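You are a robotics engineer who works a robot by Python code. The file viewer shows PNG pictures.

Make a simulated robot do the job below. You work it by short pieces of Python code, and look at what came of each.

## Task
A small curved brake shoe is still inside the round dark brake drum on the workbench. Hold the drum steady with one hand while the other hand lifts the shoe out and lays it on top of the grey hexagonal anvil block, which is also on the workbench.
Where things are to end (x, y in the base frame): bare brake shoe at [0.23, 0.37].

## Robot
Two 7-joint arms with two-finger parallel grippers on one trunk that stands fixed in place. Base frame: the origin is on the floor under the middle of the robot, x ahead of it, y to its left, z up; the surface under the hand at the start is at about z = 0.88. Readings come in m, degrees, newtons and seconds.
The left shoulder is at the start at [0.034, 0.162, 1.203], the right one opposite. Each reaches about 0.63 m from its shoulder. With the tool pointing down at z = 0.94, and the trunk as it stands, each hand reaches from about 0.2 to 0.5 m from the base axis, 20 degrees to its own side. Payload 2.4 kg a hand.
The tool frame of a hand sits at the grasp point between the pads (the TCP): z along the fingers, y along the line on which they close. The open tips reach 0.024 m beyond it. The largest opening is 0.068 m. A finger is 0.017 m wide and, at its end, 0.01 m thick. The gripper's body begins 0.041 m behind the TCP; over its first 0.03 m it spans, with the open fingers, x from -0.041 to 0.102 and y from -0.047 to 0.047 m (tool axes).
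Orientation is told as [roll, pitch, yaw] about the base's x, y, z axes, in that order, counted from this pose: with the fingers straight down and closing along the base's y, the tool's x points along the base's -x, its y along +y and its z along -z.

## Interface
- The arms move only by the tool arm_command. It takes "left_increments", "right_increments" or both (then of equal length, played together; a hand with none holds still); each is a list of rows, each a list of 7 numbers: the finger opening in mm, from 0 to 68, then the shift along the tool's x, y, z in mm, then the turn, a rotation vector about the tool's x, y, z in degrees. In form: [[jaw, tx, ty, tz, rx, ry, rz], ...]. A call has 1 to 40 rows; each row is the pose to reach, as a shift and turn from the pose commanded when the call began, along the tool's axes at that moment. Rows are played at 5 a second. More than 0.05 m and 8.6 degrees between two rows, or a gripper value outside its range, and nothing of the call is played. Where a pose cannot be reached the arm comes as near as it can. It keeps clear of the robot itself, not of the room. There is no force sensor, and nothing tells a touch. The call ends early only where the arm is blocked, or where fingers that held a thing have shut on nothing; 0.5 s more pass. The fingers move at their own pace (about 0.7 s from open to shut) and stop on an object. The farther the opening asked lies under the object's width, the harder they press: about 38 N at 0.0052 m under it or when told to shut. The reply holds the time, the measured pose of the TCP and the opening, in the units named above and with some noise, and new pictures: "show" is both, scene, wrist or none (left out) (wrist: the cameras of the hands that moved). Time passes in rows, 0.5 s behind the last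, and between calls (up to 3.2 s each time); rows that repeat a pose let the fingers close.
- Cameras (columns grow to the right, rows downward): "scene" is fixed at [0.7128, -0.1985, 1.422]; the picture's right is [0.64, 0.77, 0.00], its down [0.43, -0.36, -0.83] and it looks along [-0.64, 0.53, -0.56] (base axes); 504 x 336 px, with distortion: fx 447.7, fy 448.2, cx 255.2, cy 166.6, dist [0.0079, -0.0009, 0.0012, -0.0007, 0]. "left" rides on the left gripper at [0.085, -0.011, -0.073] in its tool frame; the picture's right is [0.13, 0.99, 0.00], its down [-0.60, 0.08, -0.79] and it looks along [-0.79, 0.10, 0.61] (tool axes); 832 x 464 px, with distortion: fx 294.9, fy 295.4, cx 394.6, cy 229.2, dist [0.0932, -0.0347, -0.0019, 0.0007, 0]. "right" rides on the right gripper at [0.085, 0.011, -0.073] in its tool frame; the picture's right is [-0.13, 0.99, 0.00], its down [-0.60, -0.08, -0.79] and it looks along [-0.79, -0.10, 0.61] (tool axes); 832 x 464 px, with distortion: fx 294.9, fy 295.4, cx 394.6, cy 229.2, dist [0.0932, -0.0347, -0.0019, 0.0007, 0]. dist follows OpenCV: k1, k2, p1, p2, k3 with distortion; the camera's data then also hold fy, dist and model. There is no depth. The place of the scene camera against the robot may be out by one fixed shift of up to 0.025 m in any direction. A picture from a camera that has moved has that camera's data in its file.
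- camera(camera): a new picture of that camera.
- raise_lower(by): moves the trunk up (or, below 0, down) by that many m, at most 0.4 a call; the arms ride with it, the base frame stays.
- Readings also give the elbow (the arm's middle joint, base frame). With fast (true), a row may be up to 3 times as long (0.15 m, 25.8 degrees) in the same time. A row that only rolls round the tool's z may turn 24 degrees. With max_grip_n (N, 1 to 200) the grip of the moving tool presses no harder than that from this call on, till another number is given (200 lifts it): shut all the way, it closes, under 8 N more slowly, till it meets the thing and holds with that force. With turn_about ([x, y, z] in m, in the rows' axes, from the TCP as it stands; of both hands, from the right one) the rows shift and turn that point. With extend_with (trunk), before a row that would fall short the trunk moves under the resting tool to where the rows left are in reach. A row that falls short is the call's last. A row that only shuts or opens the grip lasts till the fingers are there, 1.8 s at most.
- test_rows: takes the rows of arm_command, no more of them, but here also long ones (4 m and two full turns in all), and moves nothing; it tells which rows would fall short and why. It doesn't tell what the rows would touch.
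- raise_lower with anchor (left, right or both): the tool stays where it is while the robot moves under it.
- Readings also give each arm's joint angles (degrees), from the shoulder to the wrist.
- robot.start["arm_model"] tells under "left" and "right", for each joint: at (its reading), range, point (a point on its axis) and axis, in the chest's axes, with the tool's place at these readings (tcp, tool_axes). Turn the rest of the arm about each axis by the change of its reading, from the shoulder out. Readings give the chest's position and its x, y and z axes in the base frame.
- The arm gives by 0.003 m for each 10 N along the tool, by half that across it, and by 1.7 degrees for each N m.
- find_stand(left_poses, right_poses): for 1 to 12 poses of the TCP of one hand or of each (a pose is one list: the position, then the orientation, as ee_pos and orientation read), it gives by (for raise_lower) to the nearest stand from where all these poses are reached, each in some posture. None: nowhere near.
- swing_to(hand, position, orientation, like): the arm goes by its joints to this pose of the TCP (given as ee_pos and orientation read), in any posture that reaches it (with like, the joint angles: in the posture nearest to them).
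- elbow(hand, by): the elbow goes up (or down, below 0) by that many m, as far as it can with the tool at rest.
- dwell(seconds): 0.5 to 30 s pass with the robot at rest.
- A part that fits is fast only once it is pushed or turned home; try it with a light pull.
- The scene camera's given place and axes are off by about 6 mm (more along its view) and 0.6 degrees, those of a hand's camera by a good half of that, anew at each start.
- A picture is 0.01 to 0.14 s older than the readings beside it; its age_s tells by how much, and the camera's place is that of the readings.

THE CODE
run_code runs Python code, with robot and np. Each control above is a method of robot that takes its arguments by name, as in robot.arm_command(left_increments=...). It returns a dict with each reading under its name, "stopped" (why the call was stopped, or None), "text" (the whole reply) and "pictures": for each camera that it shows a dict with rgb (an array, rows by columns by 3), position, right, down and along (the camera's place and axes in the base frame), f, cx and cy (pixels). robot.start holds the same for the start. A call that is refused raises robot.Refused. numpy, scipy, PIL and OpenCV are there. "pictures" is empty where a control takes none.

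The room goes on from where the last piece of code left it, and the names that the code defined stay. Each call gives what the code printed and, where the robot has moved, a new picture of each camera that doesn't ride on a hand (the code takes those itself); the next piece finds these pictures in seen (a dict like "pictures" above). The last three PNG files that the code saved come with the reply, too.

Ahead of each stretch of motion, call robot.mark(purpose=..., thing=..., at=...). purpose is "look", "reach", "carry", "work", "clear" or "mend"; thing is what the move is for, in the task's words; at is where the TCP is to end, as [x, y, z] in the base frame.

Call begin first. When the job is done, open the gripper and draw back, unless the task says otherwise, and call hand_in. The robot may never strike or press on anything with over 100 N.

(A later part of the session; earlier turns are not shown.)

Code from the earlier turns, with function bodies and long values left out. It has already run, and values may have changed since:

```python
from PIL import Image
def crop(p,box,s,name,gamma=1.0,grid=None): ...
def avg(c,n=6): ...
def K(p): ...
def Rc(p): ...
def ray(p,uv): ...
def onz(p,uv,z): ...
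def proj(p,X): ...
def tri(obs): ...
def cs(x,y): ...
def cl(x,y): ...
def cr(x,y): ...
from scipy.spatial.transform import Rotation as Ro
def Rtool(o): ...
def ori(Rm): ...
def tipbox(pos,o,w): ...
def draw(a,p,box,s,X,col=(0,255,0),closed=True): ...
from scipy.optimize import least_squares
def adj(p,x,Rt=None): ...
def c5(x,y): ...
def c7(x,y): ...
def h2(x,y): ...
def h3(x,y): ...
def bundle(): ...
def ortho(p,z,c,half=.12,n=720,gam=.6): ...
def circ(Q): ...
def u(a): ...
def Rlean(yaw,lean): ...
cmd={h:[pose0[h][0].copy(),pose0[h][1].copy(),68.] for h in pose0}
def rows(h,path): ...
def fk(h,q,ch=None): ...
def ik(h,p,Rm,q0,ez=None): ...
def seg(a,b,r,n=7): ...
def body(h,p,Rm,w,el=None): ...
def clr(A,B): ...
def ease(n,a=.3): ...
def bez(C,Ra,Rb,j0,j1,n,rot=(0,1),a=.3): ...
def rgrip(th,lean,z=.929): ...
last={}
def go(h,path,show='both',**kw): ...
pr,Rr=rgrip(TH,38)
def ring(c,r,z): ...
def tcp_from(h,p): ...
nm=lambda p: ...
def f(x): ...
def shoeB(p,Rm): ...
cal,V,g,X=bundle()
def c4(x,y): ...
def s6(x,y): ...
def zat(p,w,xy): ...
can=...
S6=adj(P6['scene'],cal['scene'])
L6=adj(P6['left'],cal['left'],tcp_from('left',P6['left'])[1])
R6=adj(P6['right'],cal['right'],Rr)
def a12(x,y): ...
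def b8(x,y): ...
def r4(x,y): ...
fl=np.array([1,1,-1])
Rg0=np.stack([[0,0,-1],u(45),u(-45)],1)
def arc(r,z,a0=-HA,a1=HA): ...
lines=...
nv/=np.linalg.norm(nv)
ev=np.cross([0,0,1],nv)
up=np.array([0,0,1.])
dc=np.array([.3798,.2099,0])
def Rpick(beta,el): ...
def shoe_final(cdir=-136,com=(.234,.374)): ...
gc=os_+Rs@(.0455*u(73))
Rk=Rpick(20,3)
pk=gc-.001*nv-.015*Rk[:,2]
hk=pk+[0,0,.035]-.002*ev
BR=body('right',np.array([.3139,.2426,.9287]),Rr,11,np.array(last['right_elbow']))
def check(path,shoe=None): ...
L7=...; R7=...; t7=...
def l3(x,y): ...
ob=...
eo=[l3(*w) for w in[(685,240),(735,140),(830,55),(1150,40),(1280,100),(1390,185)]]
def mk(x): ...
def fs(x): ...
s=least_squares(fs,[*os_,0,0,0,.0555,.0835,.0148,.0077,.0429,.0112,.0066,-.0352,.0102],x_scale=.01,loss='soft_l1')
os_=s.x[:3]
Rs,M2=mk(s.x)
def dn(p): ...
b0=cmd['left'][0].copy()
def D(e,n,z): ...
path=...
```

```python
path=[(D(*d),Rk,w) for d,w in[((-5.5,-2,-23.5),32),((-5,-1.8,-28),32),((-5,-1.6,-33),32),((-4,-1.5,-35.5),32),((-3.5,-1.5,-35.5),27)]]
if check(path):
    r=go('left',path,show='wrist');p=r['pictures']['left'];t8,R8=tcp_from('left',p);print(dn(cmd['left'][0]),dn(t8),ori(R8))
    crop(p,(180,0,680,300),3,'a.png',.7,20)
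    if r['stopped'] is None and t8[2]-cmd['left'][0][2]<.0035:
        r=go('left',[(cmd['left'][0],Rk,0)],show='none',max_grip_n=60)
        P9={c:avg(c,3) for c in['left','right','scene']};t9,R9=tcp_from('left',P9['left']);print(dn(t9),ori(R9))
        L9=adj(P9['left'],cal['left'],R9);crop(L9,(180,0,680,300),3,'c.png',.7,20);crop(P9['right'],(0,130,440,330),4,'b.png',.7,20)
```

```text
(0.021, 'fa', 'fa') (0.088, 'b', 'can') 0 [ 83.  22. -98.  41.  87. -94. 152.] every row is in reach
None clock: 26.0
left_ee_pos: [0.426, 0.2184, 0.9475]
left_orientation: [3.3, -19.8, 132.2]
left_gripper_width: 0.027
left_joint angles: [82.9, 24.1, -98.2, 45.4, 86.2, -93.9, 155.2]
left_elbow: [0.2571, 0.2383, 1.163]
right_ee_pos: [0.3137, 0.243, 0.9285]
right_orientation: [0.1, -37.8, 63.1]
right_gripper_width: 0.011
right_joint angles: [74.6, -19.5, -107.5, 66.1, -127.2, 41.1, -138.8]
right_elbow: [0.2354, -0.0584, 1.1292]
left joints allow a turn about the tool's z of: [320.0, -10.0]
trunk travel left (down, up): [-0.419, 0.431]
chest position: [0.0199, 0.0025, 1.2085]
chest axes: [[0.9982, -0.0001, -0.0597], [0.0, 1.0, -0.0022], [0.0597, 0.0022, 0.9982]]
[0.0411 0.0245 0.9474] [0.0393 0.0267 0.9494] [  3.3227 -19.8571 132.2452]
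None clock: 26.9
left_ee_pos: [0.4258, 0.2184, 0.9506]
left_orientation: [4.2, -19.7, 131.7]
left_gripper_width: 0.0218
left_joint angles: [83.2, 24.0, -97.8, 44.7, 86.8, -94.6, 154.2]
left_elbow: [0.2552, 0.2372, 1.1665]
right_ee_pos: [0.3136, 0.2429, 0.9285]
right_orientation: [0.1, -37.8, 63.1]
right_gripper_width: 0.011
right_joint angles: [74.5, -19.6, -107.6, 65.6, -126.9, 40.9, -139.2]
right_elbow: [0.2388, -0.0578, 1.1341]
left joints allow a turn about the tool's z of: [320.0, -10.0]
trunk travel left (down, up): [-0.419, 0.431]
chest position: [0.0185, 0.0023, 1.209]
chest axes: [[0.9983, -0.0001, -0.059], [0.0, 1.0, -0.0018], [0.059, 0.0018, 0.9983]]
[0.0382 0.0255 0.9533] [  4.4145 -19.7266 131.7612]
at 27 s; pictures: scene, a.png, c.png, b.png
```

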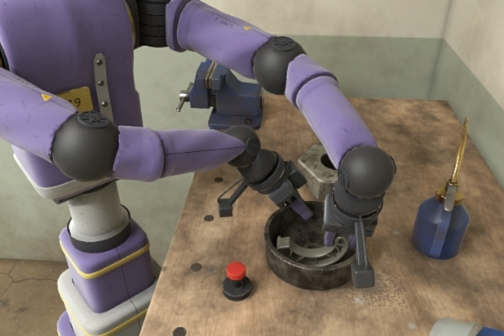

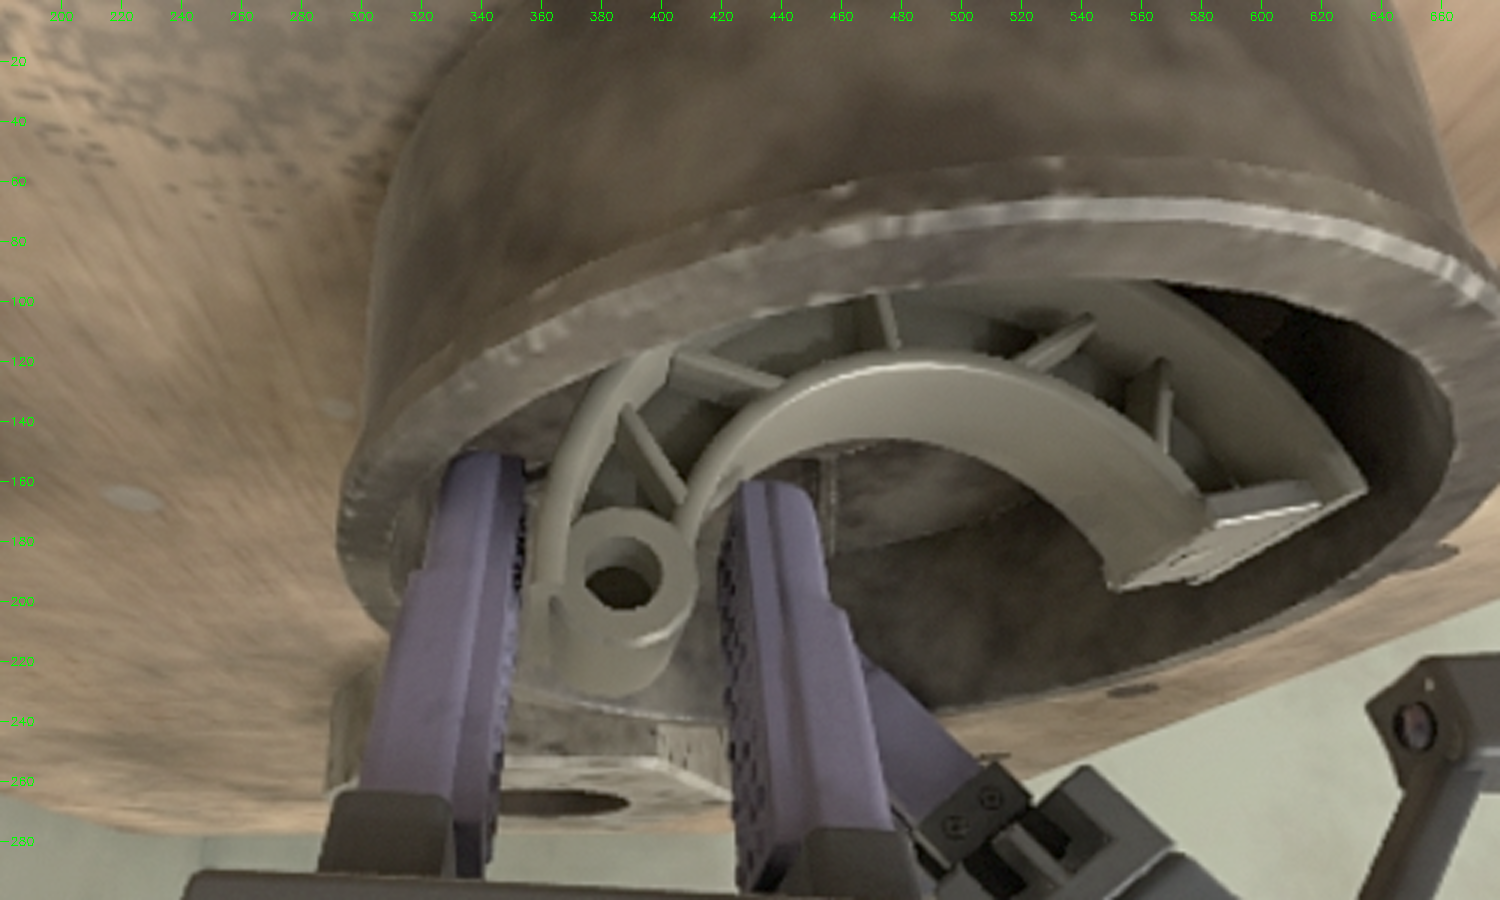

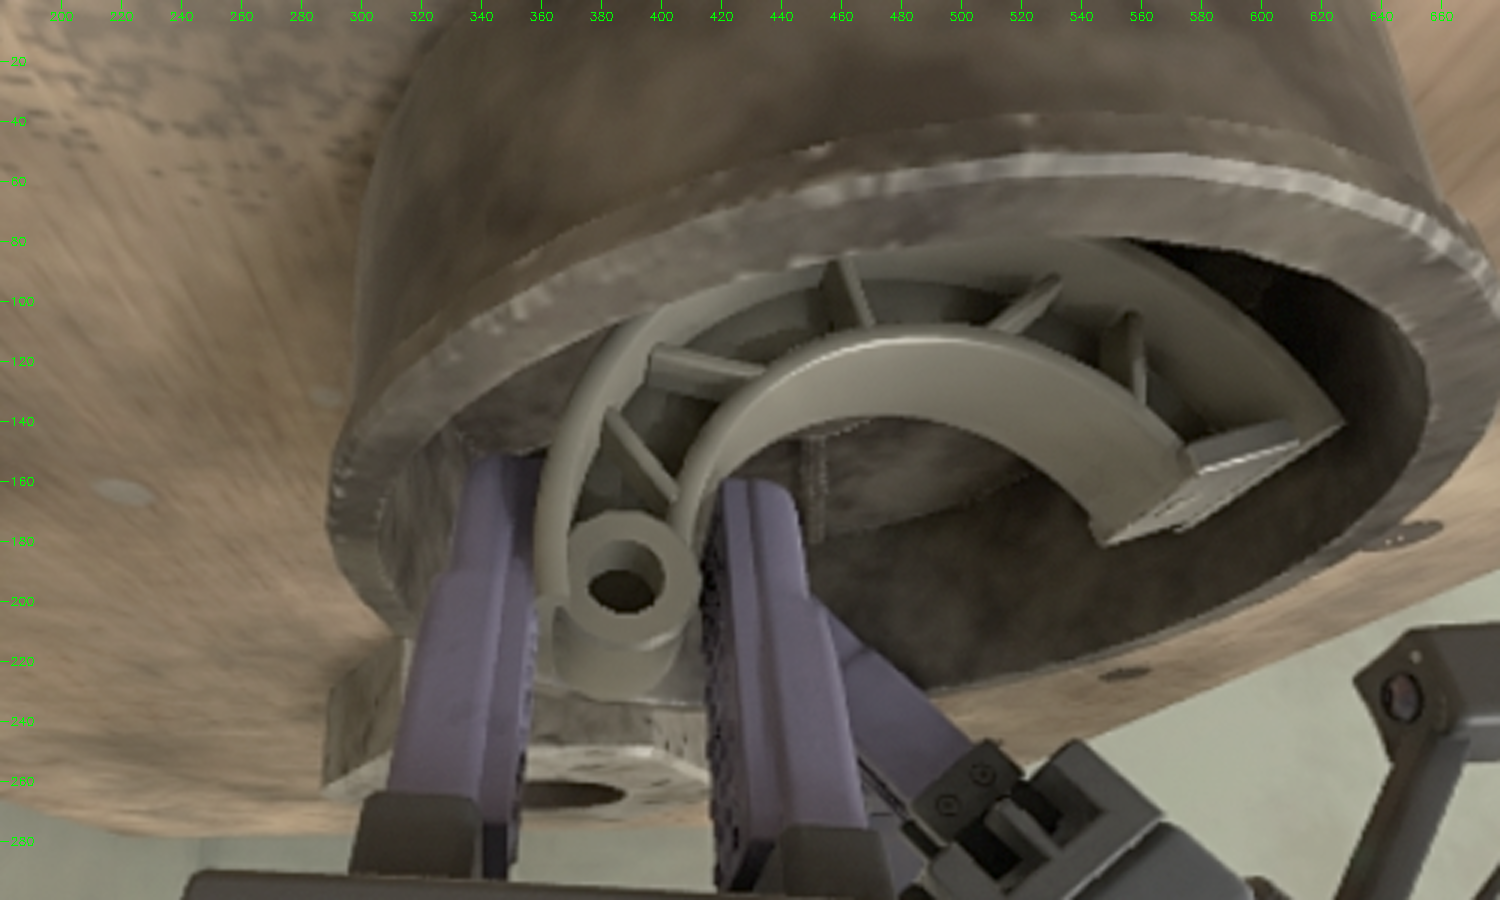

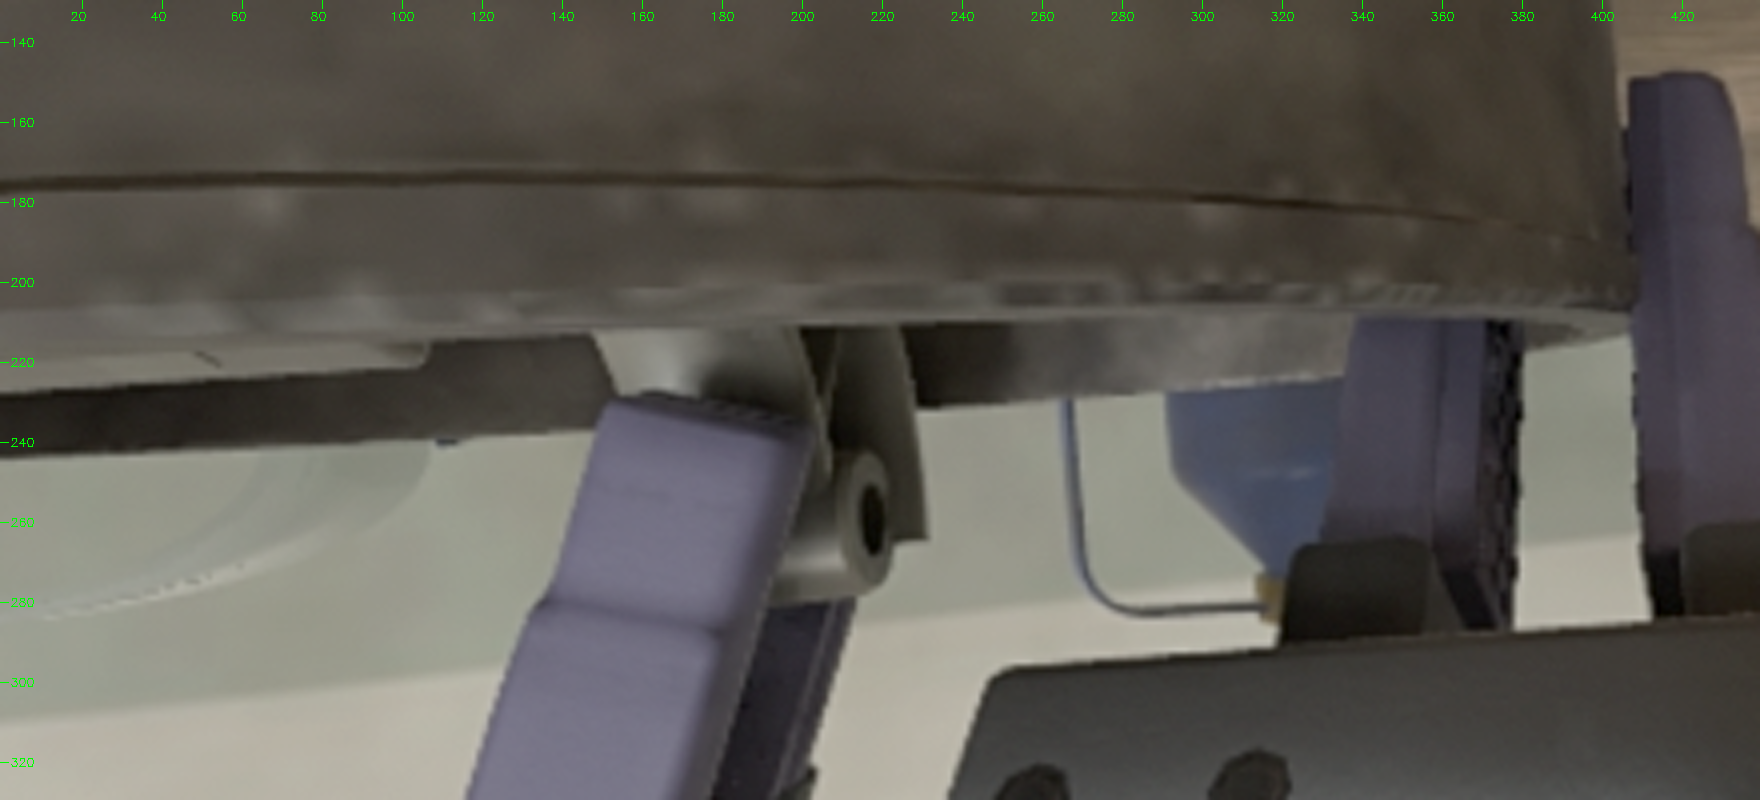

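```python
p0=cmd['left'][0].copy();p1=p0+[0,0,.03]+.002*ev
robot.mark(purpose='carry',thing='brake shoe',at=[.286,.357,.95])
path=bez([p0,p1],Rk,Rk,0,0,6,a=.45)
r=go('left',path,show='none')
P10={c:avg(c,4) for c in['left','right','scene']};t10,R10=tcp_from('left',P10['left']);print(dn(p1),dn(t10),ori(R10))
L10=adj(P10['left'],cal['left'],R10);crop(L10,(180,0,680,300),3,'c.png',.7,20);crop(P10['right'],(0,180,440,400),4,'b.png',.7,20);crop(P10['scene'],(260,195,370,290),10,'a.png',.7,10)
```

```text
None clock: 28.5
left_ee_pos: [0.4275, 0.2215, 0.977]
left_orientation: [3.2, -20.0, 132.2]
left_gripper_width: 0.0211
left_joint angles: [86.5, 26.4, -96.9, 49.6, 86.4, -97.9, 156.4]
left_elbow: [0.2555, 0.2432, 1.1786]
right_ee_pos: [0.3136, 0.2429, 0.9285]
right_orientation: [0.1, -37.8, 63.1]
right_gripper_width: 0.011
right_joint angles: [74.6, -19.4, -107.5, 66.2, -127.2, 41.1, -138.7]
right_elbow: [0.2357, -0.059, 1.1322]
left joints allow a turn about the tool's z of: [320.0, -10.0]
trunk travel left (down, up): [-0.419, 0.431]
chest position: [0.0197, 0.0028, 1.2087]
chest axes: [[0.9982, -0.0001, -0.0598], [0.0, 1.0, -0.0022], [0.0598, 0.0022, 0.9982]]
[0.0431 0.0245 0.9774] [0.0433 0.0252 0.9796] [  3.3886 -19.9733 132.0846]
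at 28 s; pictures: scene, c.png, b.png, a.png
```

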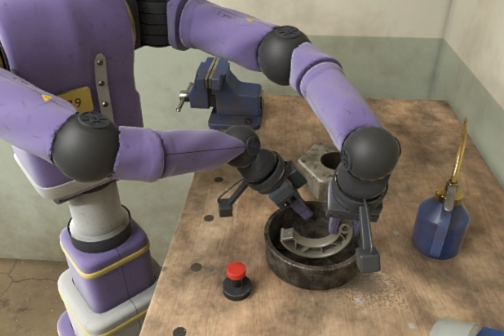

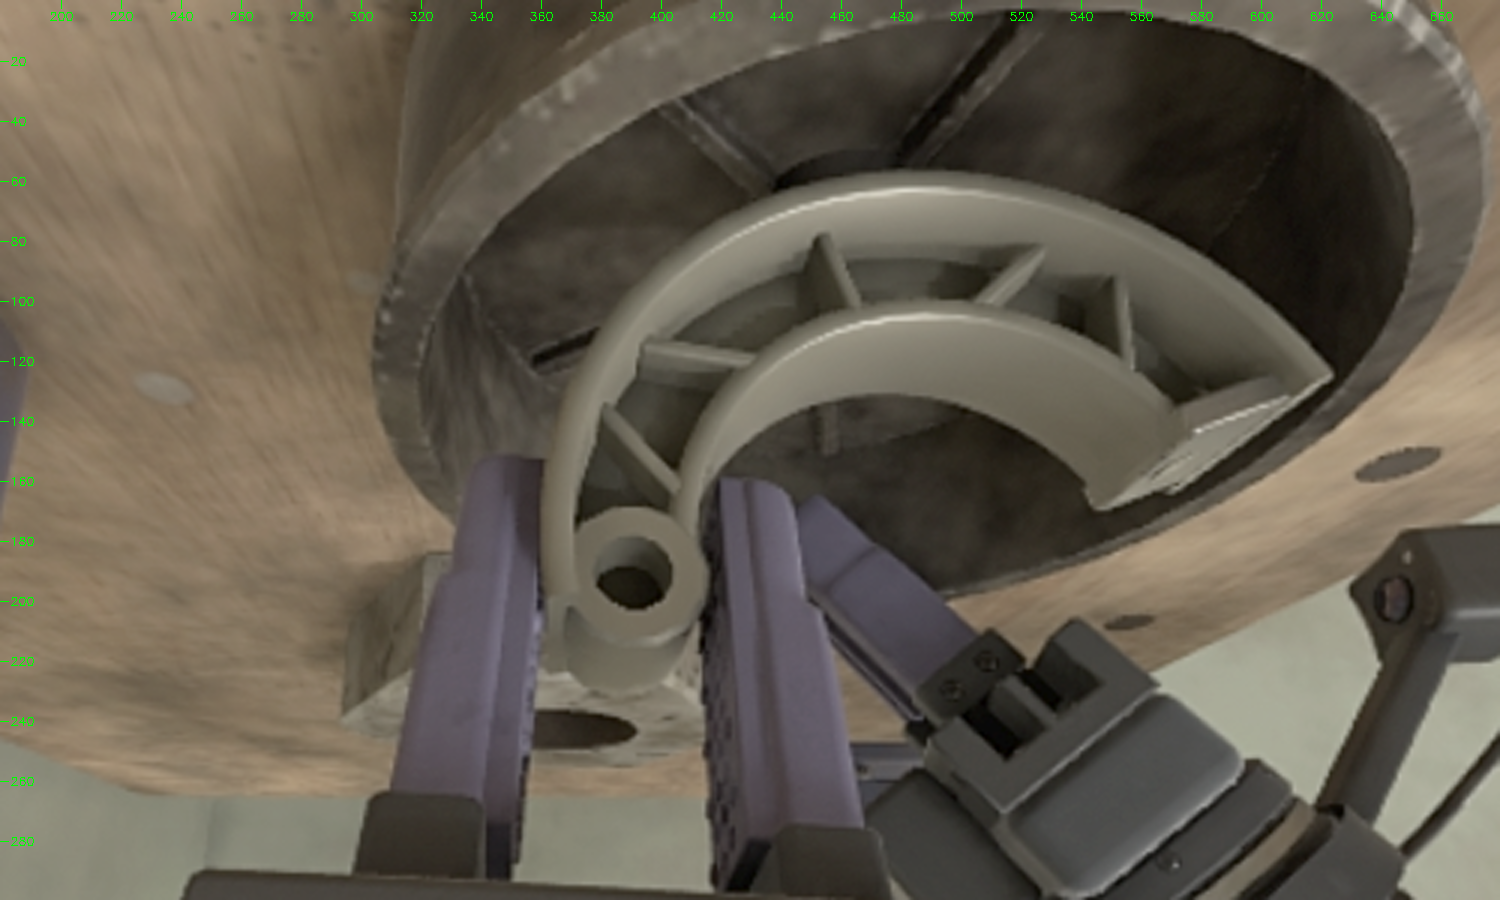

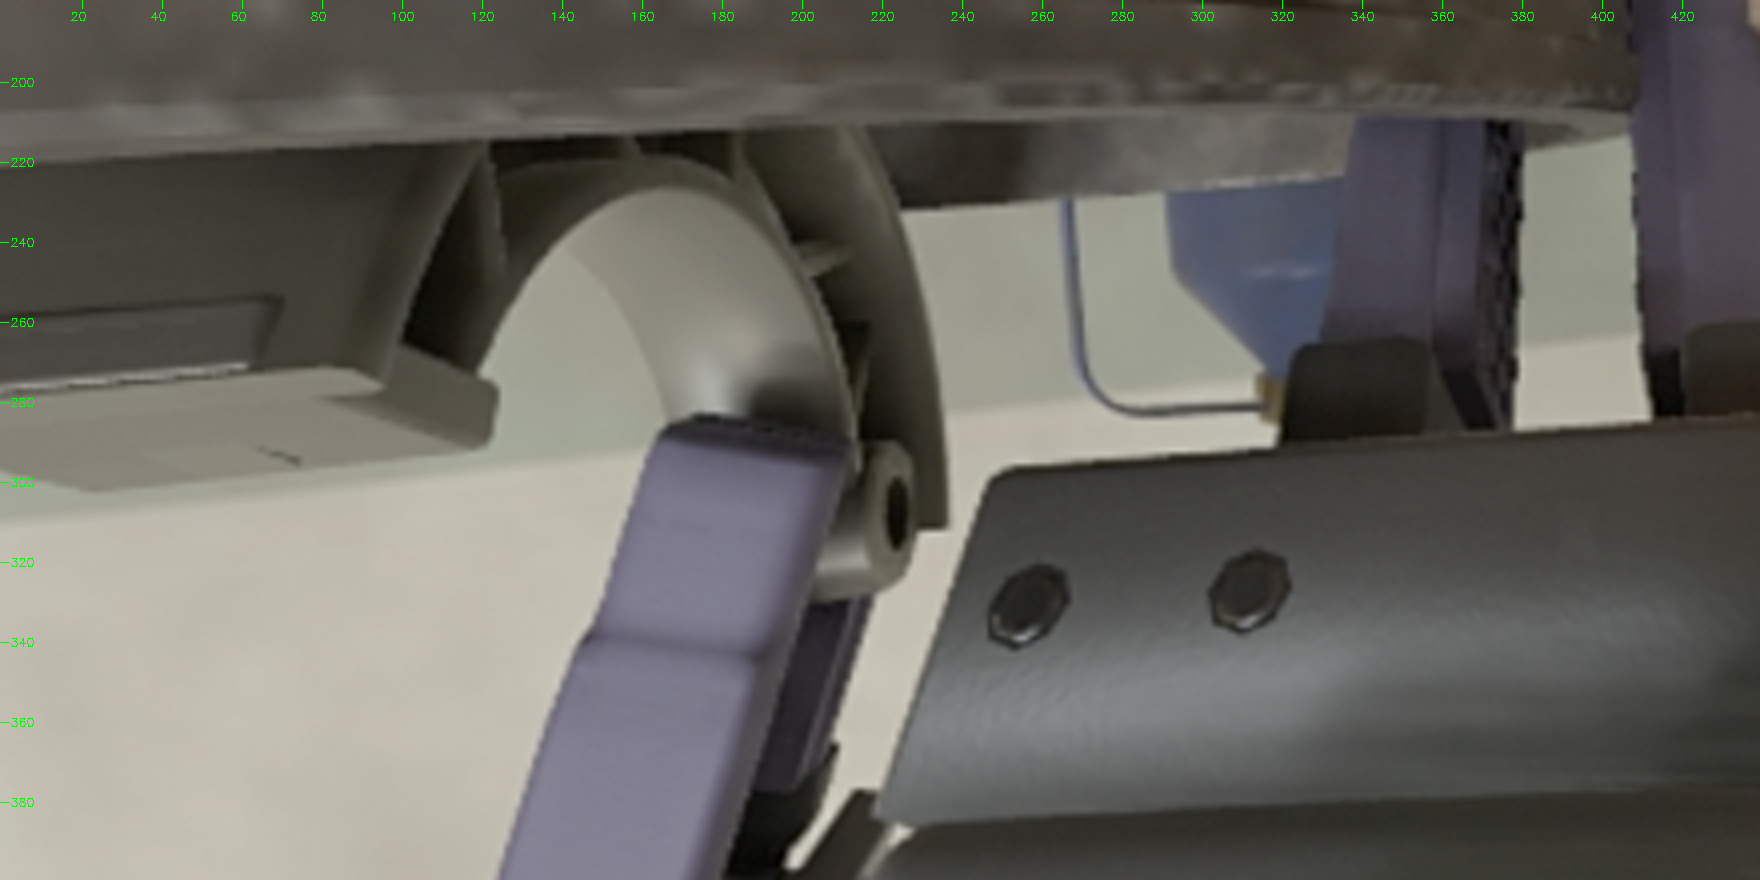

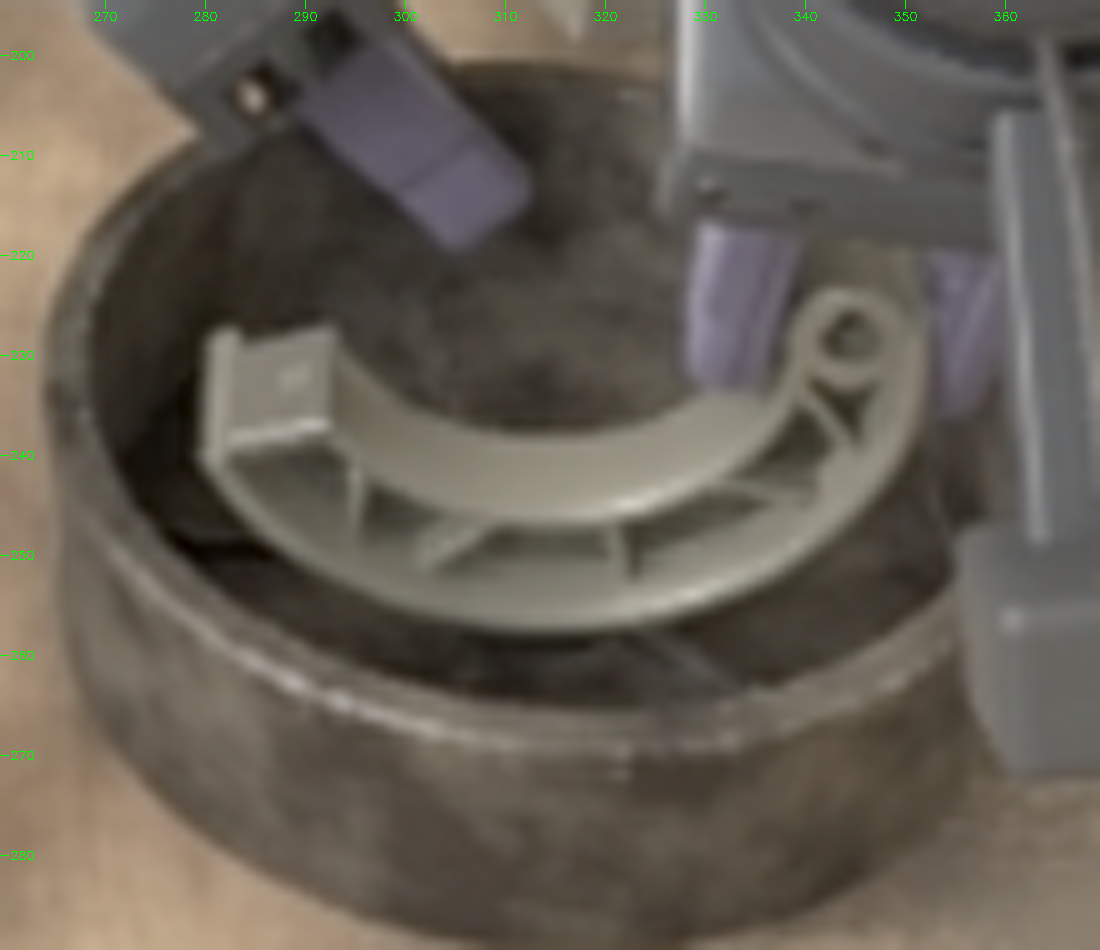

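```python
def m3(x,y): return (180+x/3-.5,y/3-.5)
def rr4(x,y): return (x/4-.5,180+y/4-.5)
def s10(x,y): return (260+x/10-.5,195+y/10-.5)
S10=adj(P10['scene'],cal['scene']);RR10=adj(P10['right'],cal['right'],Rr)
ob=[(L10,m3(634,572),'eye',1),(L10,m3(546,598),'tipE',1),(L10,m3(1334,375),'tipA',1),(L10,m3(1186,487),'tipA',-1),(L10,m3(1192,433),'endAin',1),(L10,m3(1097,511),'endAin',-1),
(RR10,rr4(897,513),'eye',-1),(RR10,rr4(949,528),'tipE',-1),(RR10,rr4(345,368),'tipA',-1),
(S10,s10(848,337),'eye',1),(S10,s10(200,455),'tipA',1),(S10,s10(212,330),'tipA',-1),(S10,s10(332,422),'endAin',1),(S10,s10(335,325),'endAin',-1)]
def fs2(x):
    Rm=Ro.from_rotvec(x[3:6]).as_matrix()@Rs
    return np.concatenate([proj(p,x[:3]+(x[6:9] if p is not L10 else 0)+Rm@(M2[k]*[1,1,s_]))[0]-w for p,w,k,s_ in ob]+[x[6:9]/.0015])
s=least_squares(fs2,[*(os_+[0,0,.02]),0,0,0,0,0,0],x_scale=.01,loss='soft_l1');print(s.x,s.fun.round(1))
oT=R10.T@(s.x[:3]-t10);RT=R10.T@Ro.from_rotvec(s.x[3:6]).as_matrix()@Rs;print(oT,RT)
HW=.0138
SP=np.vstack([arc(r_,z_,-84,84) for r_ in(.0555,.0355) for z_ in(-HW,HW)]);SPT=oT+SP@RT.T
COM=np.array([.0312,.001,0])
def place(cd,Ln,com=(.234,.374)):
    # flat end pose of the shoe, hand pose with the grip point there, and hand pose at first touch
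    Rf=np.stack([u(cd),u(cd+90),up],1);of=np.array([*com,.924+HW])-Rf@COM
    gT=np.array([0,0,.016]);gf=of+Rf@RT.T@(gT-oT)
    Rflat=Rf@RT.T;y=Rflat[:,1];L0=np.degrees(np.arccos(-Rflat[2,2]))
    Rq=Ro.from_rotvec(y*np.radians(Ln-L0)).as_matrix()@Rflat;pq=gf-Rq@gT
    W=pq+SPT@Rq.T;i=np.argmin(W[:,2]);pt=pq+(of+Rf@SP[i])-W[i]
    return pq,pt,Rq,L0
pa0=cmd['left'][0]
for cd in(-136,-143,-150):
  for Ln in(45,48,51,54):
    pq,pt,Rq,L0=place(cd,Ln)
    C=[pa0,pa0+[.005,0,.05],[.43,.33,1.08],pt+[.06,.02,.10],pt+[0,0,.06],pt+[0,0,.015]]
    pa=bez(C,Rk,Rq,0,0,30,rot=(.1,.92),a=.25)
    print(cd,Ln,round(L0,1),pq,pt,ori(Rq).round(1),end=' ');check(pa+[(pt,Rq,0),(pq,Rq,0)],SPT)
```

```text
[ 0.3939  0.194   0.965   0.0924 -0.1288 -0.0084  0.0001 -0.0007 -0.0026] [ 0.  -0.7 -0.2  0.3 -1.8  0.2 -0.  -0.7  0.6  0.3  1.5  0.  -1.8 -0.9  1.4  0.8  0.1  0.1  0.1 -0.4  0.8  0.4  0.5  0.7 -0.6 -0.7 -0.5 -0.1  0.1 -0.5 -1.7]
[0.002  0.043  0.0173] [[ 0.3008 -0.1368  0.9438]
 [-0.3738 -0.9274 -0.0153]
 [ 0.8774 -0.3482 -0.3301]]
-136 45 70.7 [0.2841 0.3616 0.9483] [0.2737 0.3578 0.972 ] [-1.2 45.  21.2] (-0.006, 's', 'b') (0.038, 'fa', 'can') 8.0 [  82.   48. -119.   35.  122. -108.    4.] every row is in reach
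-136 48 70.7 [0.2846 0.3618 0.9477] [0.276  0.3587 0.9689] [-1.3 48.  21.1] (-0.005, 's', 'b') (0.028, 'fa', 'can') 8.0 [  78.   38. -131.   15.  133. -114.   -7.] every row is in reach
-136 51 70.7 [0.2852 0.362  0.9471] [0.2781 0.3595 0.9657] [-1.4 51.  21. ] (-0.005, 's', 'b') (0.019, 'fa', 'can') 8.1 [  77.   36. -145.   13.  145. -115.   -9.] left hand would fall short: row 24, 25, 32 (row 24: the arm would meet the robot's body; short by 0.009 m and 3.0 degrees; the last pose is in reach with the trunk moved by -0.15 m; with extend_with the robot looks for a place from which the rows are in reach)
-136 54 70.7 [0.2856 0.3622 0.9464] [0.28   0.3602 0.9624] [-1.5 54.  20.8] (-0.005, 's', 'b') (0.011, 'fa', 'can') 8.2 [  78.   36. -147.   15.  147. -115.   -9.] left hand would fall short: row 18, 19, 20, 21, 22, 23, 24, 25, 26, 27, 28, 29, 30, 31, 32 (row 18: joint 3, 6 at its end (1 is at the shoulder); short by 0.005 m and 3.0 degrees; the last pose is in reach with the trunk moved by -0.05 m; with extend_with the robot looks for a place from which the rows are in reach)
-143 45 70.7 [0.2822 0.3556 0.9483] [0.2714 0.3531 0.972 ] [-1.2 45.  14.2] (-0.006, 's', 'b') (0.036, 'fa', 'can') 8.3 [  84.   49. -120.   43.  118. -106.    4.] every row is in reach
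-143 48 70.7 [0.2828 0.3558 0.9477] [0.2738 0.3537 0.9689] [-1.3 48.  14.1] (-0.006, 's', 'b') (0.026, 'fa', 'can') 8.4 [  84.   43. -129.   34.  126. -108.   -2.] every row is in reach
-143 51 70.7 [0.2833 0.3559 0.9471] [0.276  0.3542 0.9657] [-1.4 51.  14. ] (-0.006, 's', 'b') (0.016, 'fa', 'can') 8.4 [  78.   34. -144.   16.  140. -114.  -12.] every row is in reach
-143 54 70.7 [0.2838 0.356  0.9464] [0.278  0.3547 0.9624] [-1.5 54.  13.8] (-0.006, 's', 'b') (0.007, 'fa', 'can') 8.5 [  78.   34. -147.   16.  142. -115.  -13.] left hand would fall short: row 19, 20, 21, 22, 23, 24, 25, 26, 27, 28, 29, 30, 31, 32 (row 19: joint 3, 6 at its end (1 is at the shoulder); short by 0.01 m and 6.0 degrees; the last pose is in reach with the trunk moved by -0.15 m; with extend_with the robot looks for a place from which the rows are in reach)
-150 45 70.7 [0.2796 0.3499 0.9483] [0.2686 0.3487 0.972 ] [-1.2 45.   7.2] (-0.007, 's', 'b') (0.038, 'fa', 'can') 8.7 [  86.   50. -120.   51.  114. -105.    4.] every row is in reach
-150 48 70.7 [0.2802 0.3499 0.9477] [0.271  0.349  0.9689] [-1.3 48.   7.1] (-0.006, 's', 'b') (0.028, 'fa', 'can') 8.7 [  86.   46. -127.   45.  120. -106.   -0.] every row is in reach
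-150 51 70.7 [0.2807 0.35   0.9471] [0.2732 0.3492 0.9657] [-1.4 51.   7. ] (-0.006, 's', 'b') (0.018, 'fa', 'can') 8.8 [  86.   39. -140.   36.  130. -107.   -6.] every row is in reach
-150 54 70.7 [0.2812 0.3501 0.9464] [0.2753 0.3495 0.9624] [-1.5 54.   6.8] (-0.006, 's', 'b') (0.008, 'fa', 'can') 8.8 [  81.   34. -144.   24.  136. -112.  -13.] left hand would fall short: row 20, 23, 24, 25 (row 20: joint 3, 6 at its end (1 is at the shoulder); short by 0.006 m and 4.0 degrees; another posture of the arm reaches the last pose; with extend_with the robot looks for a place from which the rows are in reach)
at 28 s; pictures: scene
```

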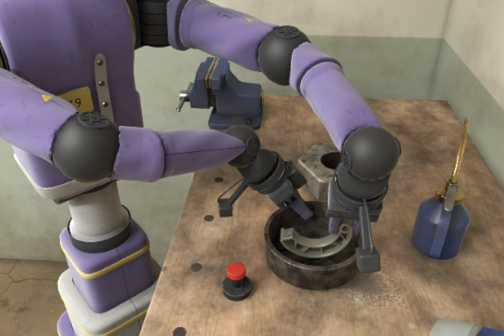

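```python
tip=tri([(V['L'],h2(1110,496)),(V['S'],h3(1399,354))]);neck=tri([(V['L'],h2(885,455)),(V['S'],h3(1356,550))]);print(tip,neck)
can={'can':np.vstack([seg([*neck[0][:2],.9],[*neck[0][:2],.945],.043),seg(neck[0]-[0,0,.03],neck[0],.024),seg(neck[0],tip[0],.018),seg([.52,.34,.92],[.52,.35,1.01],.018)])}
pq,pt,Rq,L0=place(-143,48)
def twist_path(C,n,rot,a=.22):
    pa=bez(C,Rk,Rk,0,0,n,a=a);o0,o1=ori(Rk),ori(Rq);out=[]
    for (p,_,w),s_ in zip(pa,ease(n,a)):
        k=np.clip((s_-rot[0])/(rot[1]-rot[0]),0,1);k=.7*k+.3*k*k*(3-2*k)
        out.append((p,Ro.from_rotvec(Ro.from_matrix(Rq@Rk.T).as_rotvec()*k).as_matrix()@Rk,0))
    return out
cands={}
for nm_,C,rot in[('a',[pa0,pa0+[.02,0.005,.05],[.46,.29,1.13],pt+[.08,.03,.15],pt+[0,0,.07],pt+[0,0,.015]],(.2,.95)),
 ('b',[pa0,pa0+[.025,0,.05],[.46,.26,1.15],pt+[.10,.03,.17],pt+[0,0,.08],pt+[0,0,.015]],(.22,.95)),
 ('c',[pa0,pa0+[.025,0,.06],[.45,.24,1.16],pt+[.09,.0,.19],pt+[0,0,.09],pt+[0,0,.015]],(.25,.95))]:
    pa=twist_path(C,34,rot);cands[nm_]=pa;print(nm_,max(p[2] for p,_,_ in pa));check(pa+[(pt,Rq,0),(pq,Rq,0)],SPT)
    print([clr({'s':np.c_[p+SPT@Rm.T,np.zeros(len(SPT))]},BR)[0] for p,Rm,_ in pa]);print([round((p+SPT@Rm.T)[:,2].min(),3) for p,Rm,_ in pa][::3])
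```

```text
(array([0.4452, 0.4962, 1.0602]), [0.4, 0.4]) (array([0.4953, 0.3853, 1.0039]), [1.5, 1.5])
a 1.0869649872626623
(0.016, 's', 'b') (0.024, 'fa', 'can') 7.2 [  82.   44. -123.   34.  122. -109.   -1.] every row is in reach
[0.031, 0.03, 0.029, 0.027, 0.024, 0.022, 0.02, 0.019, 0.019, 0.019, 0.022, 0.028, 0.033, 0.038, 0.044, 0.051, 0.057, 0.064, 0.069, 0.074, 0.078, 0.082, 0.085, 0.087, 0.089, 0.091, 0.092, 0.092, 0.092, 0.092, 0.091, 0.091, 0.091, 0.091]
[np.float64(0.907), np.float64(0.92), np.float64(0.95), np.float64(0.983), np.float64(1.011), np.float64(1.027), np.float64(1.03), np.float64(1.02), np.float64(1.001), np.float64(0.972), np.float64(0.946), np.float64(0.939)]
b 1.101025461659518
(0.021, 's', 'b') (0.024, 'fa', 'can') 7.4 [  83.   44. -125.   34.  123. -109.   -1.] every row is in reach
[0.031, 0.031, 0.03, 0.028, 0.026, 0.025, 0.024, 0.025, 0.026, 0.026, 0.027, 0.032, 0.039, 0.043, 0.048, 0.054, 0.061, 0.067, 0.072, 0.077, 0.08, 0.083, 0.086, 0.088, 0.09, 0.091, 0.092, 0.092, 0.092, 0.092, 0.091, 0.091, 0.091, 0.091]
[np.float64(0.907), np.float64(0.921), np.float64(0.954), np.float64(0.991), np.float64(1.023), np.float64(1.041), np.float64(1.042), np.float64(1.029), np.float64(1.006), np.float64(0.975), np.float64(0.947), np.float64(0.939)]
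c 1.1135118797710308
(0.021, 's', 'b') (0.024, 'fa', 'can') 7.7 [  82.   44. -123.   34.  121. -110.   -1.] every row is in reach
[0.031, 0.03, 0.029, 0.027, 0.026, 0.024, 0.024, 0.025, 0.025, 0.026, 0.026, 0.028, 0.034, 0.038, 0.042, 0.048, 0.054, 0.061, 0.066, 0.071, 0.075, 0.079, 0.082, 0.084, 0.087, 0.088, 0.09, 0.09, 0.091, 0.091, 0.091, 0.091, 0.091, 0.091]
[np.float64(0.908), np.float64(0.922), np.float64(0.957), np.float64(0.997), np.float64(1.033), np.float64(1.052), np.float64(1.052), np.float64(1.037), np.float64(1.011), np.float64(0.977), np.float64(0.947), np.float64(0.939)]
at 28 s; pictures: scene
```

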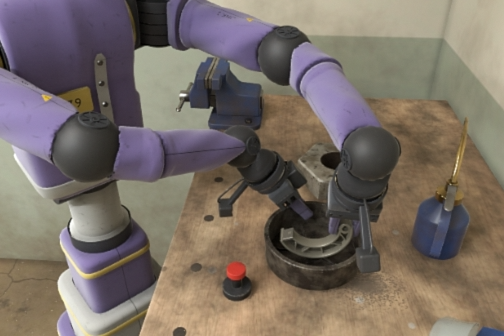

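```python
robot.mark(purpose='carry',thing='brake shoe',at=[float(v) for v in pq])
r=go('left',cands['b'],show='none')
P11={c:avg(c,4) for c in['scene','left','right']};t11,R11=tcp_from('left',P11['left']);print(cmd['left'][0],t11,ori(R11))
crop(P11['left'],(180,0,680,300),3,'c.png',.7,20)
crop(P11['right'],(430,60,800,330),4,'b.png',.7,20)
crop(P11['scene'],(270,80,430,220),7,'a.png',.7,20)
```

```text
None clock: 36.4
left_ee_pos: [0.2731, 0.3539, 0.9848]
left_orientation: [-1.2, 47.9, 14.2]
left_gripper_width: 0.021
left_joint angles: [92.8, 55.5, -121.9, 56.4, 118.7, -110.2, 10.7]
left_elbow: [0.1872, 0.3468, 1.1911]
right_ee_pos: [0.3137, 0.2429, 0.9285]
right_orientation: [0.1, -37.8, 63.1]
right_gripper_width: 0.011
right_joint angles: [75.2, -19.0, -107.2, 67.1, -127.1, 41.5, -138.5]
right_elbow: [0.2367, -0.0618, 1.1291]
left joints allow a turn about the tool's z of: [180.0, -160.0]
trunk travel left (down, up): [-0.419, 0.431]
chest position: [0.0196, 0.0043, 1.2055]
chest axes: [[0.9982, -0.0002, -0.0604], [0.0, 1.0, -0.0032], [0.0604, 0.0032, 0.9982]]
[0.2738 0.3537 0.9839] [0.2733 0.3537 0.9856] [-1.0137 47.9943 14.2688]
at 36 s; pictures: scene, c.png, b.png, a.png
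```

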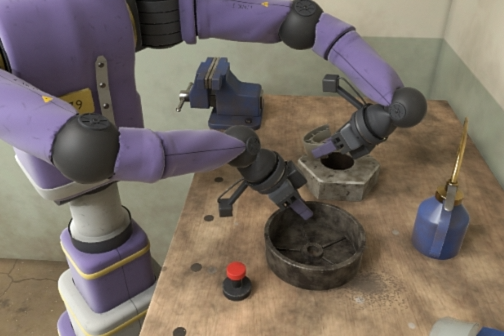

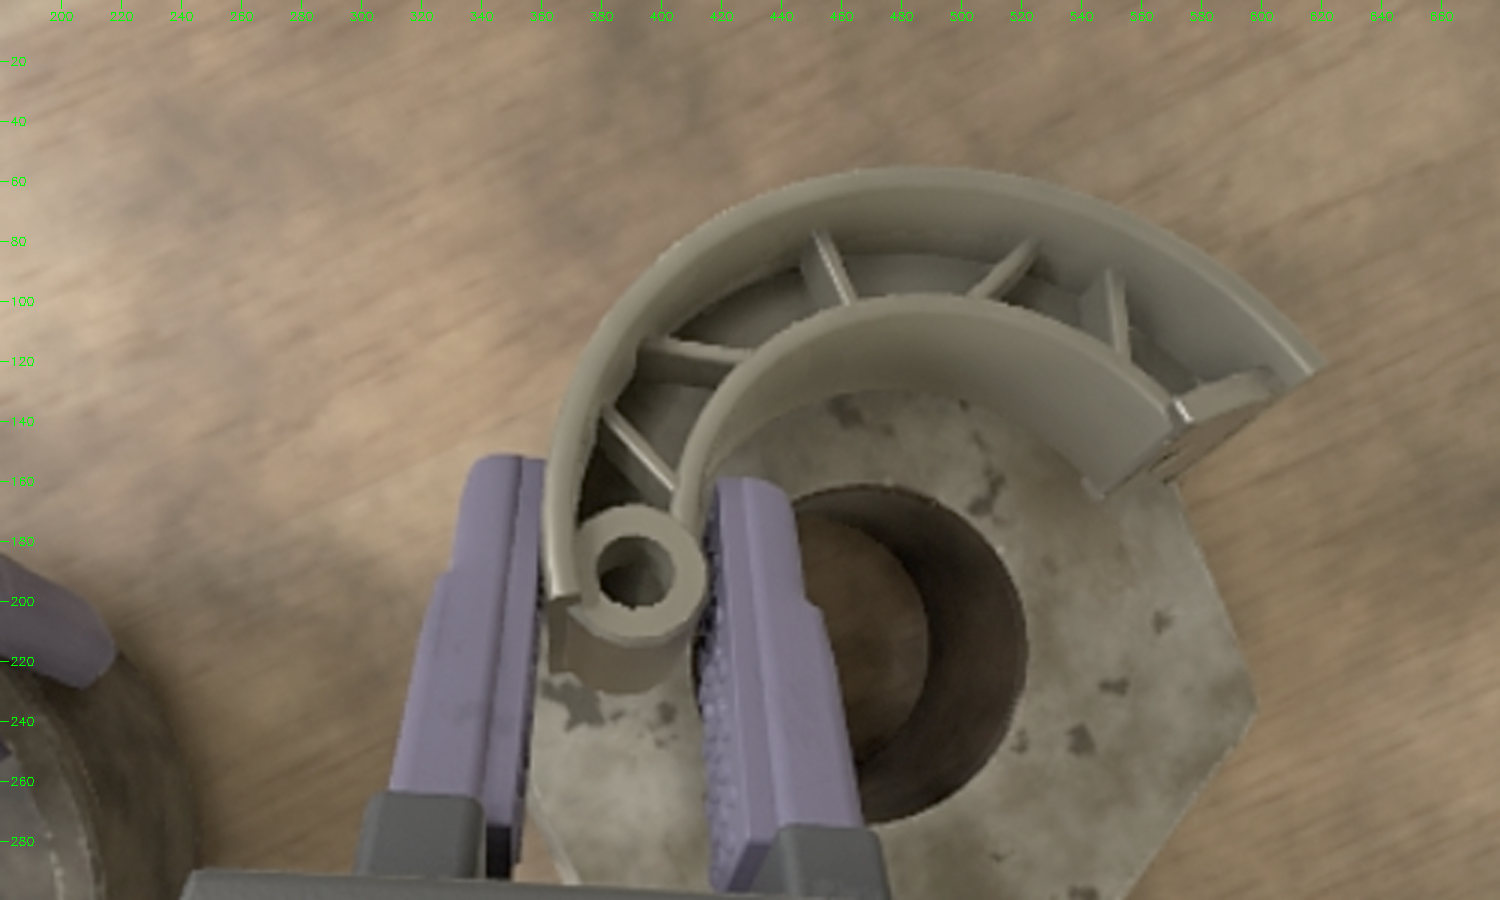

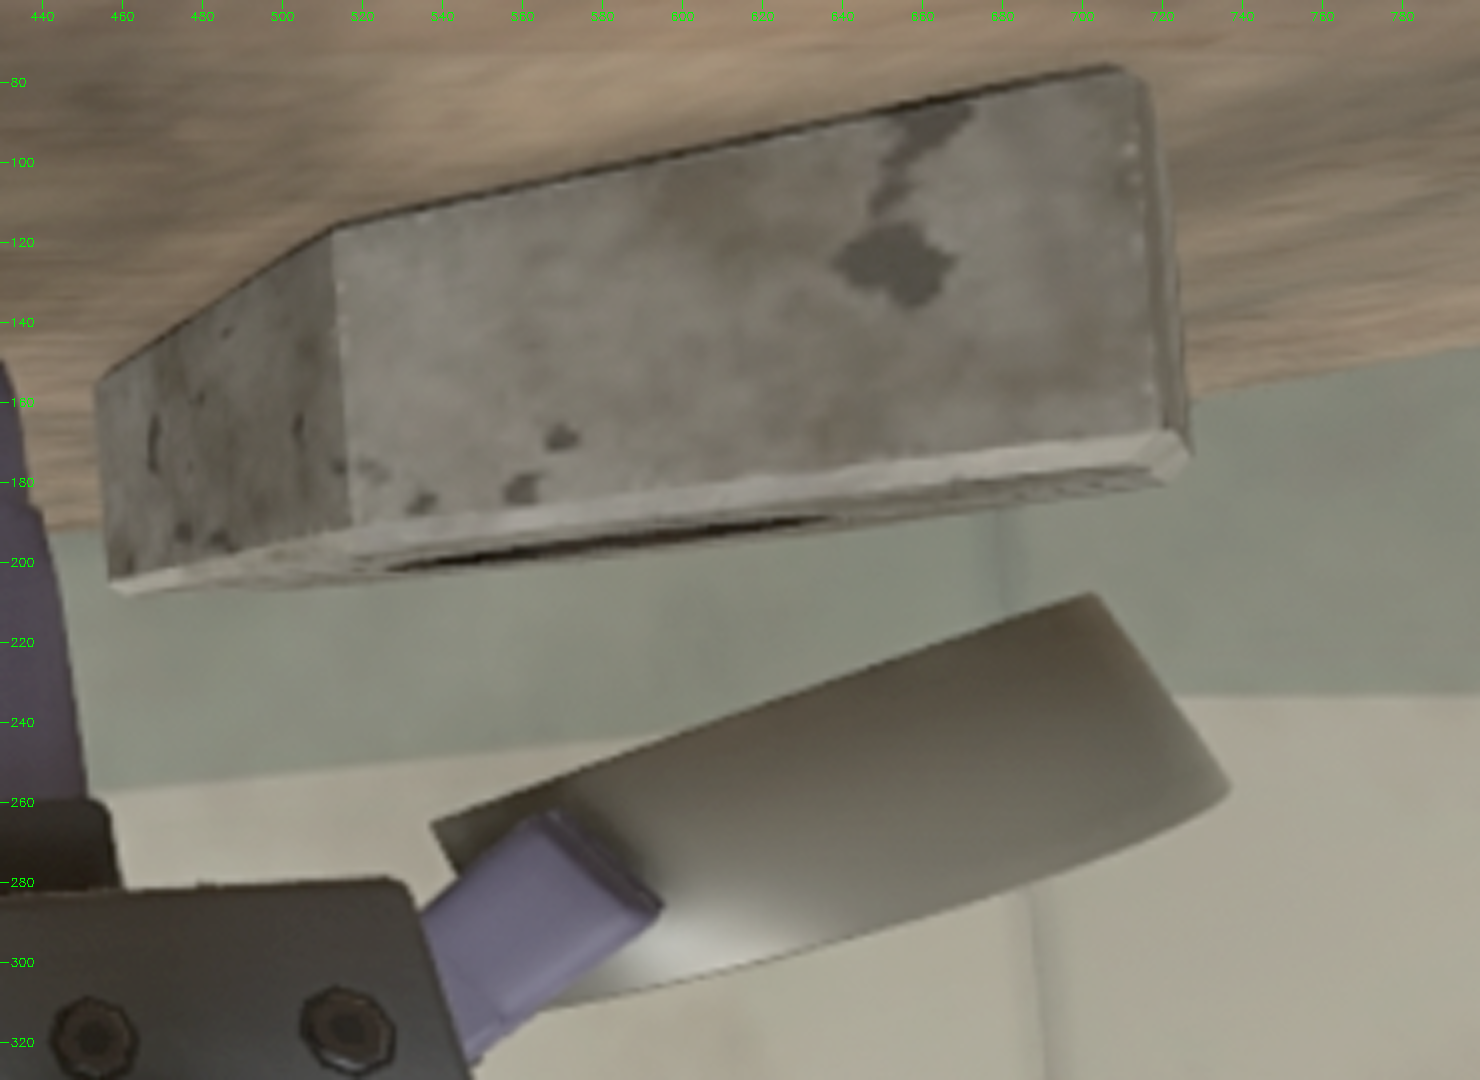

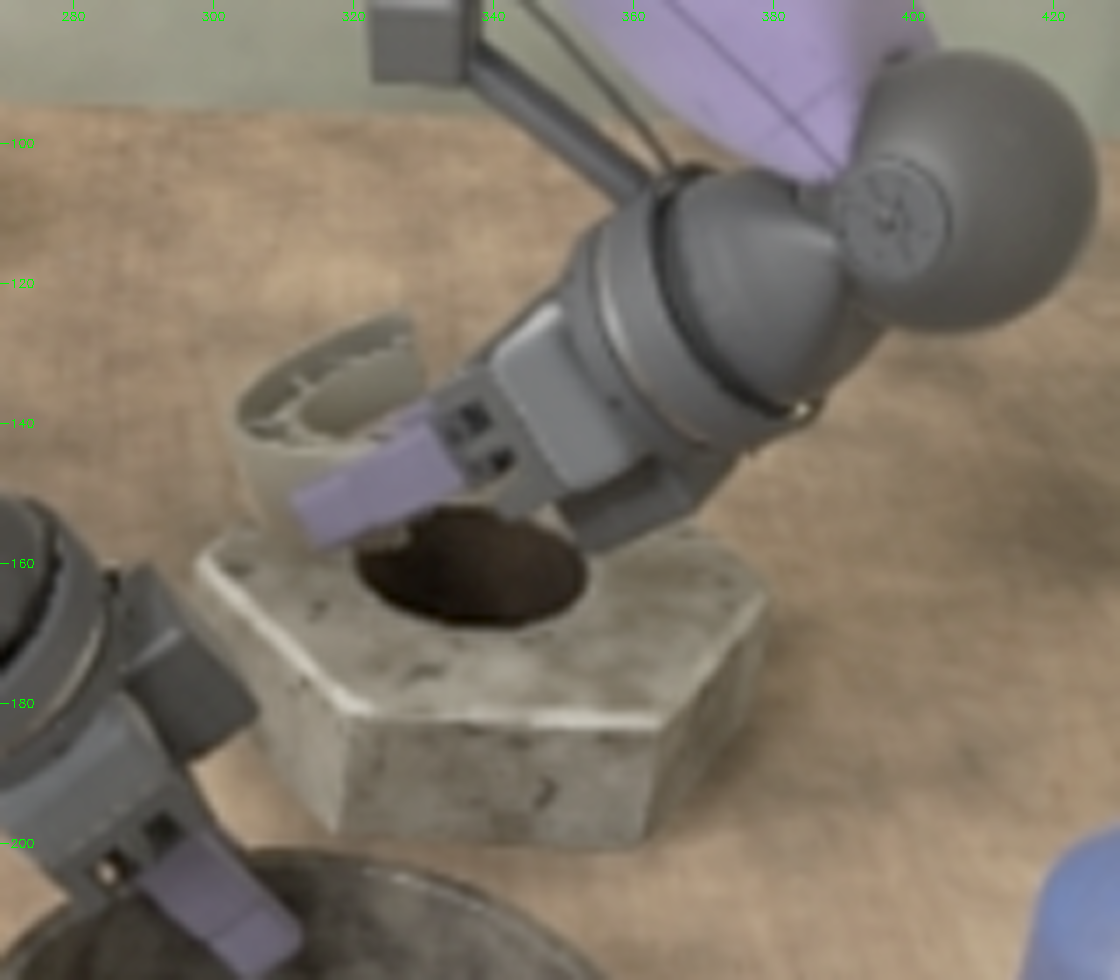

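```python
L11=adj(P11['left'],cal['left'],R11)
hc=circ([onz(L11,m3(*w),.924) for w in[(800,497),(870,483),(940,501),(1005,565),(1027,650),(1005,745),(950,800),(870,824),(693,660)]]);print(hc)
W=t11+SPT@R11.T;lo=W[np.argmin(W[:,2])];print(lo,(lo[:2]-hc[0][:2])@u(-165)[:2])
print([onz(L11,m3(*w),.924) for w in[(1257,710),(1175,487),(1128,895)]])
RR=adj(P11['right'],cal['right'],Rr);print(zat(RR,(430+1090/4,60+592/4),lo[:2]),zat(RR,(430+1085/4,60+493/4),[.215,.42]))
if (lo[:2]-hc[0][:2])@u(-165)[:2]<.063:
    path=bez([cmd['left'][0],pt],Rq,Rq,0,0,4,a=.45)
    if check(path):
        r=go('left',path,show='none')
        crop(avg('right',2),(430,60,800,330),4,'b.png',.7,20)
```

```text
(array([0.26  , 0.4029, 0.0339]), np.float64(0.0005322540896016276))
[0.2047 0.3778 0.9408] 0.05992674029494199
[array([0.2429, 0.4825, 0.924 ]), array([0.2078, 0.4493, 0.924 ]), array([0.2868, 0.472 , 0.924 ])]
[0.2072 0.3783 0.9394] [0.1992 0.4168 0.9246]
(0.077, 'b', 'b') (0.04, 'fa', 'can') 0.0 [  89.   52. -122.   49.  119. -110.    7.] every row is in reach
None clock: 37.6
left_ee_pos: [0.2741, 0.3522, 0.9695]
left_orientation: [-0.9, 48.2, 14.4]
left_gripper_width: 0.021
left_joint angles: [89.5, 53.6, -121.5, 53.5, 118.8, -108.7, 9.4]
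left_elbow: [0.1926, 0.3439, 1.1804]
right_ee_pos: [0.3137, 0.2429, 0.9285]
right_orientation: [0.1, -37.8, 63.1]
right_gripper_width: 0.011
right_joint angles: [75.2, -19.1, -107.2, 67.0, -127.0, 41.5, -138.6]
right_elbow: [0.2405, -0.0595, 1.1324]
left joints allow a turn about the tool's z of: [180.0, -170.0]
trunk travel left (down, up): [-0.419, 0.431]
chest position: [0.0196, 0.004, 1.2055]
chest axes: [[0.9982, -0.0002, -0.0604], [0.0, 1.0, -0.003], [0.0604, 0.003, 0.9982]]
at 38 s; pictures: scene, b.png
```

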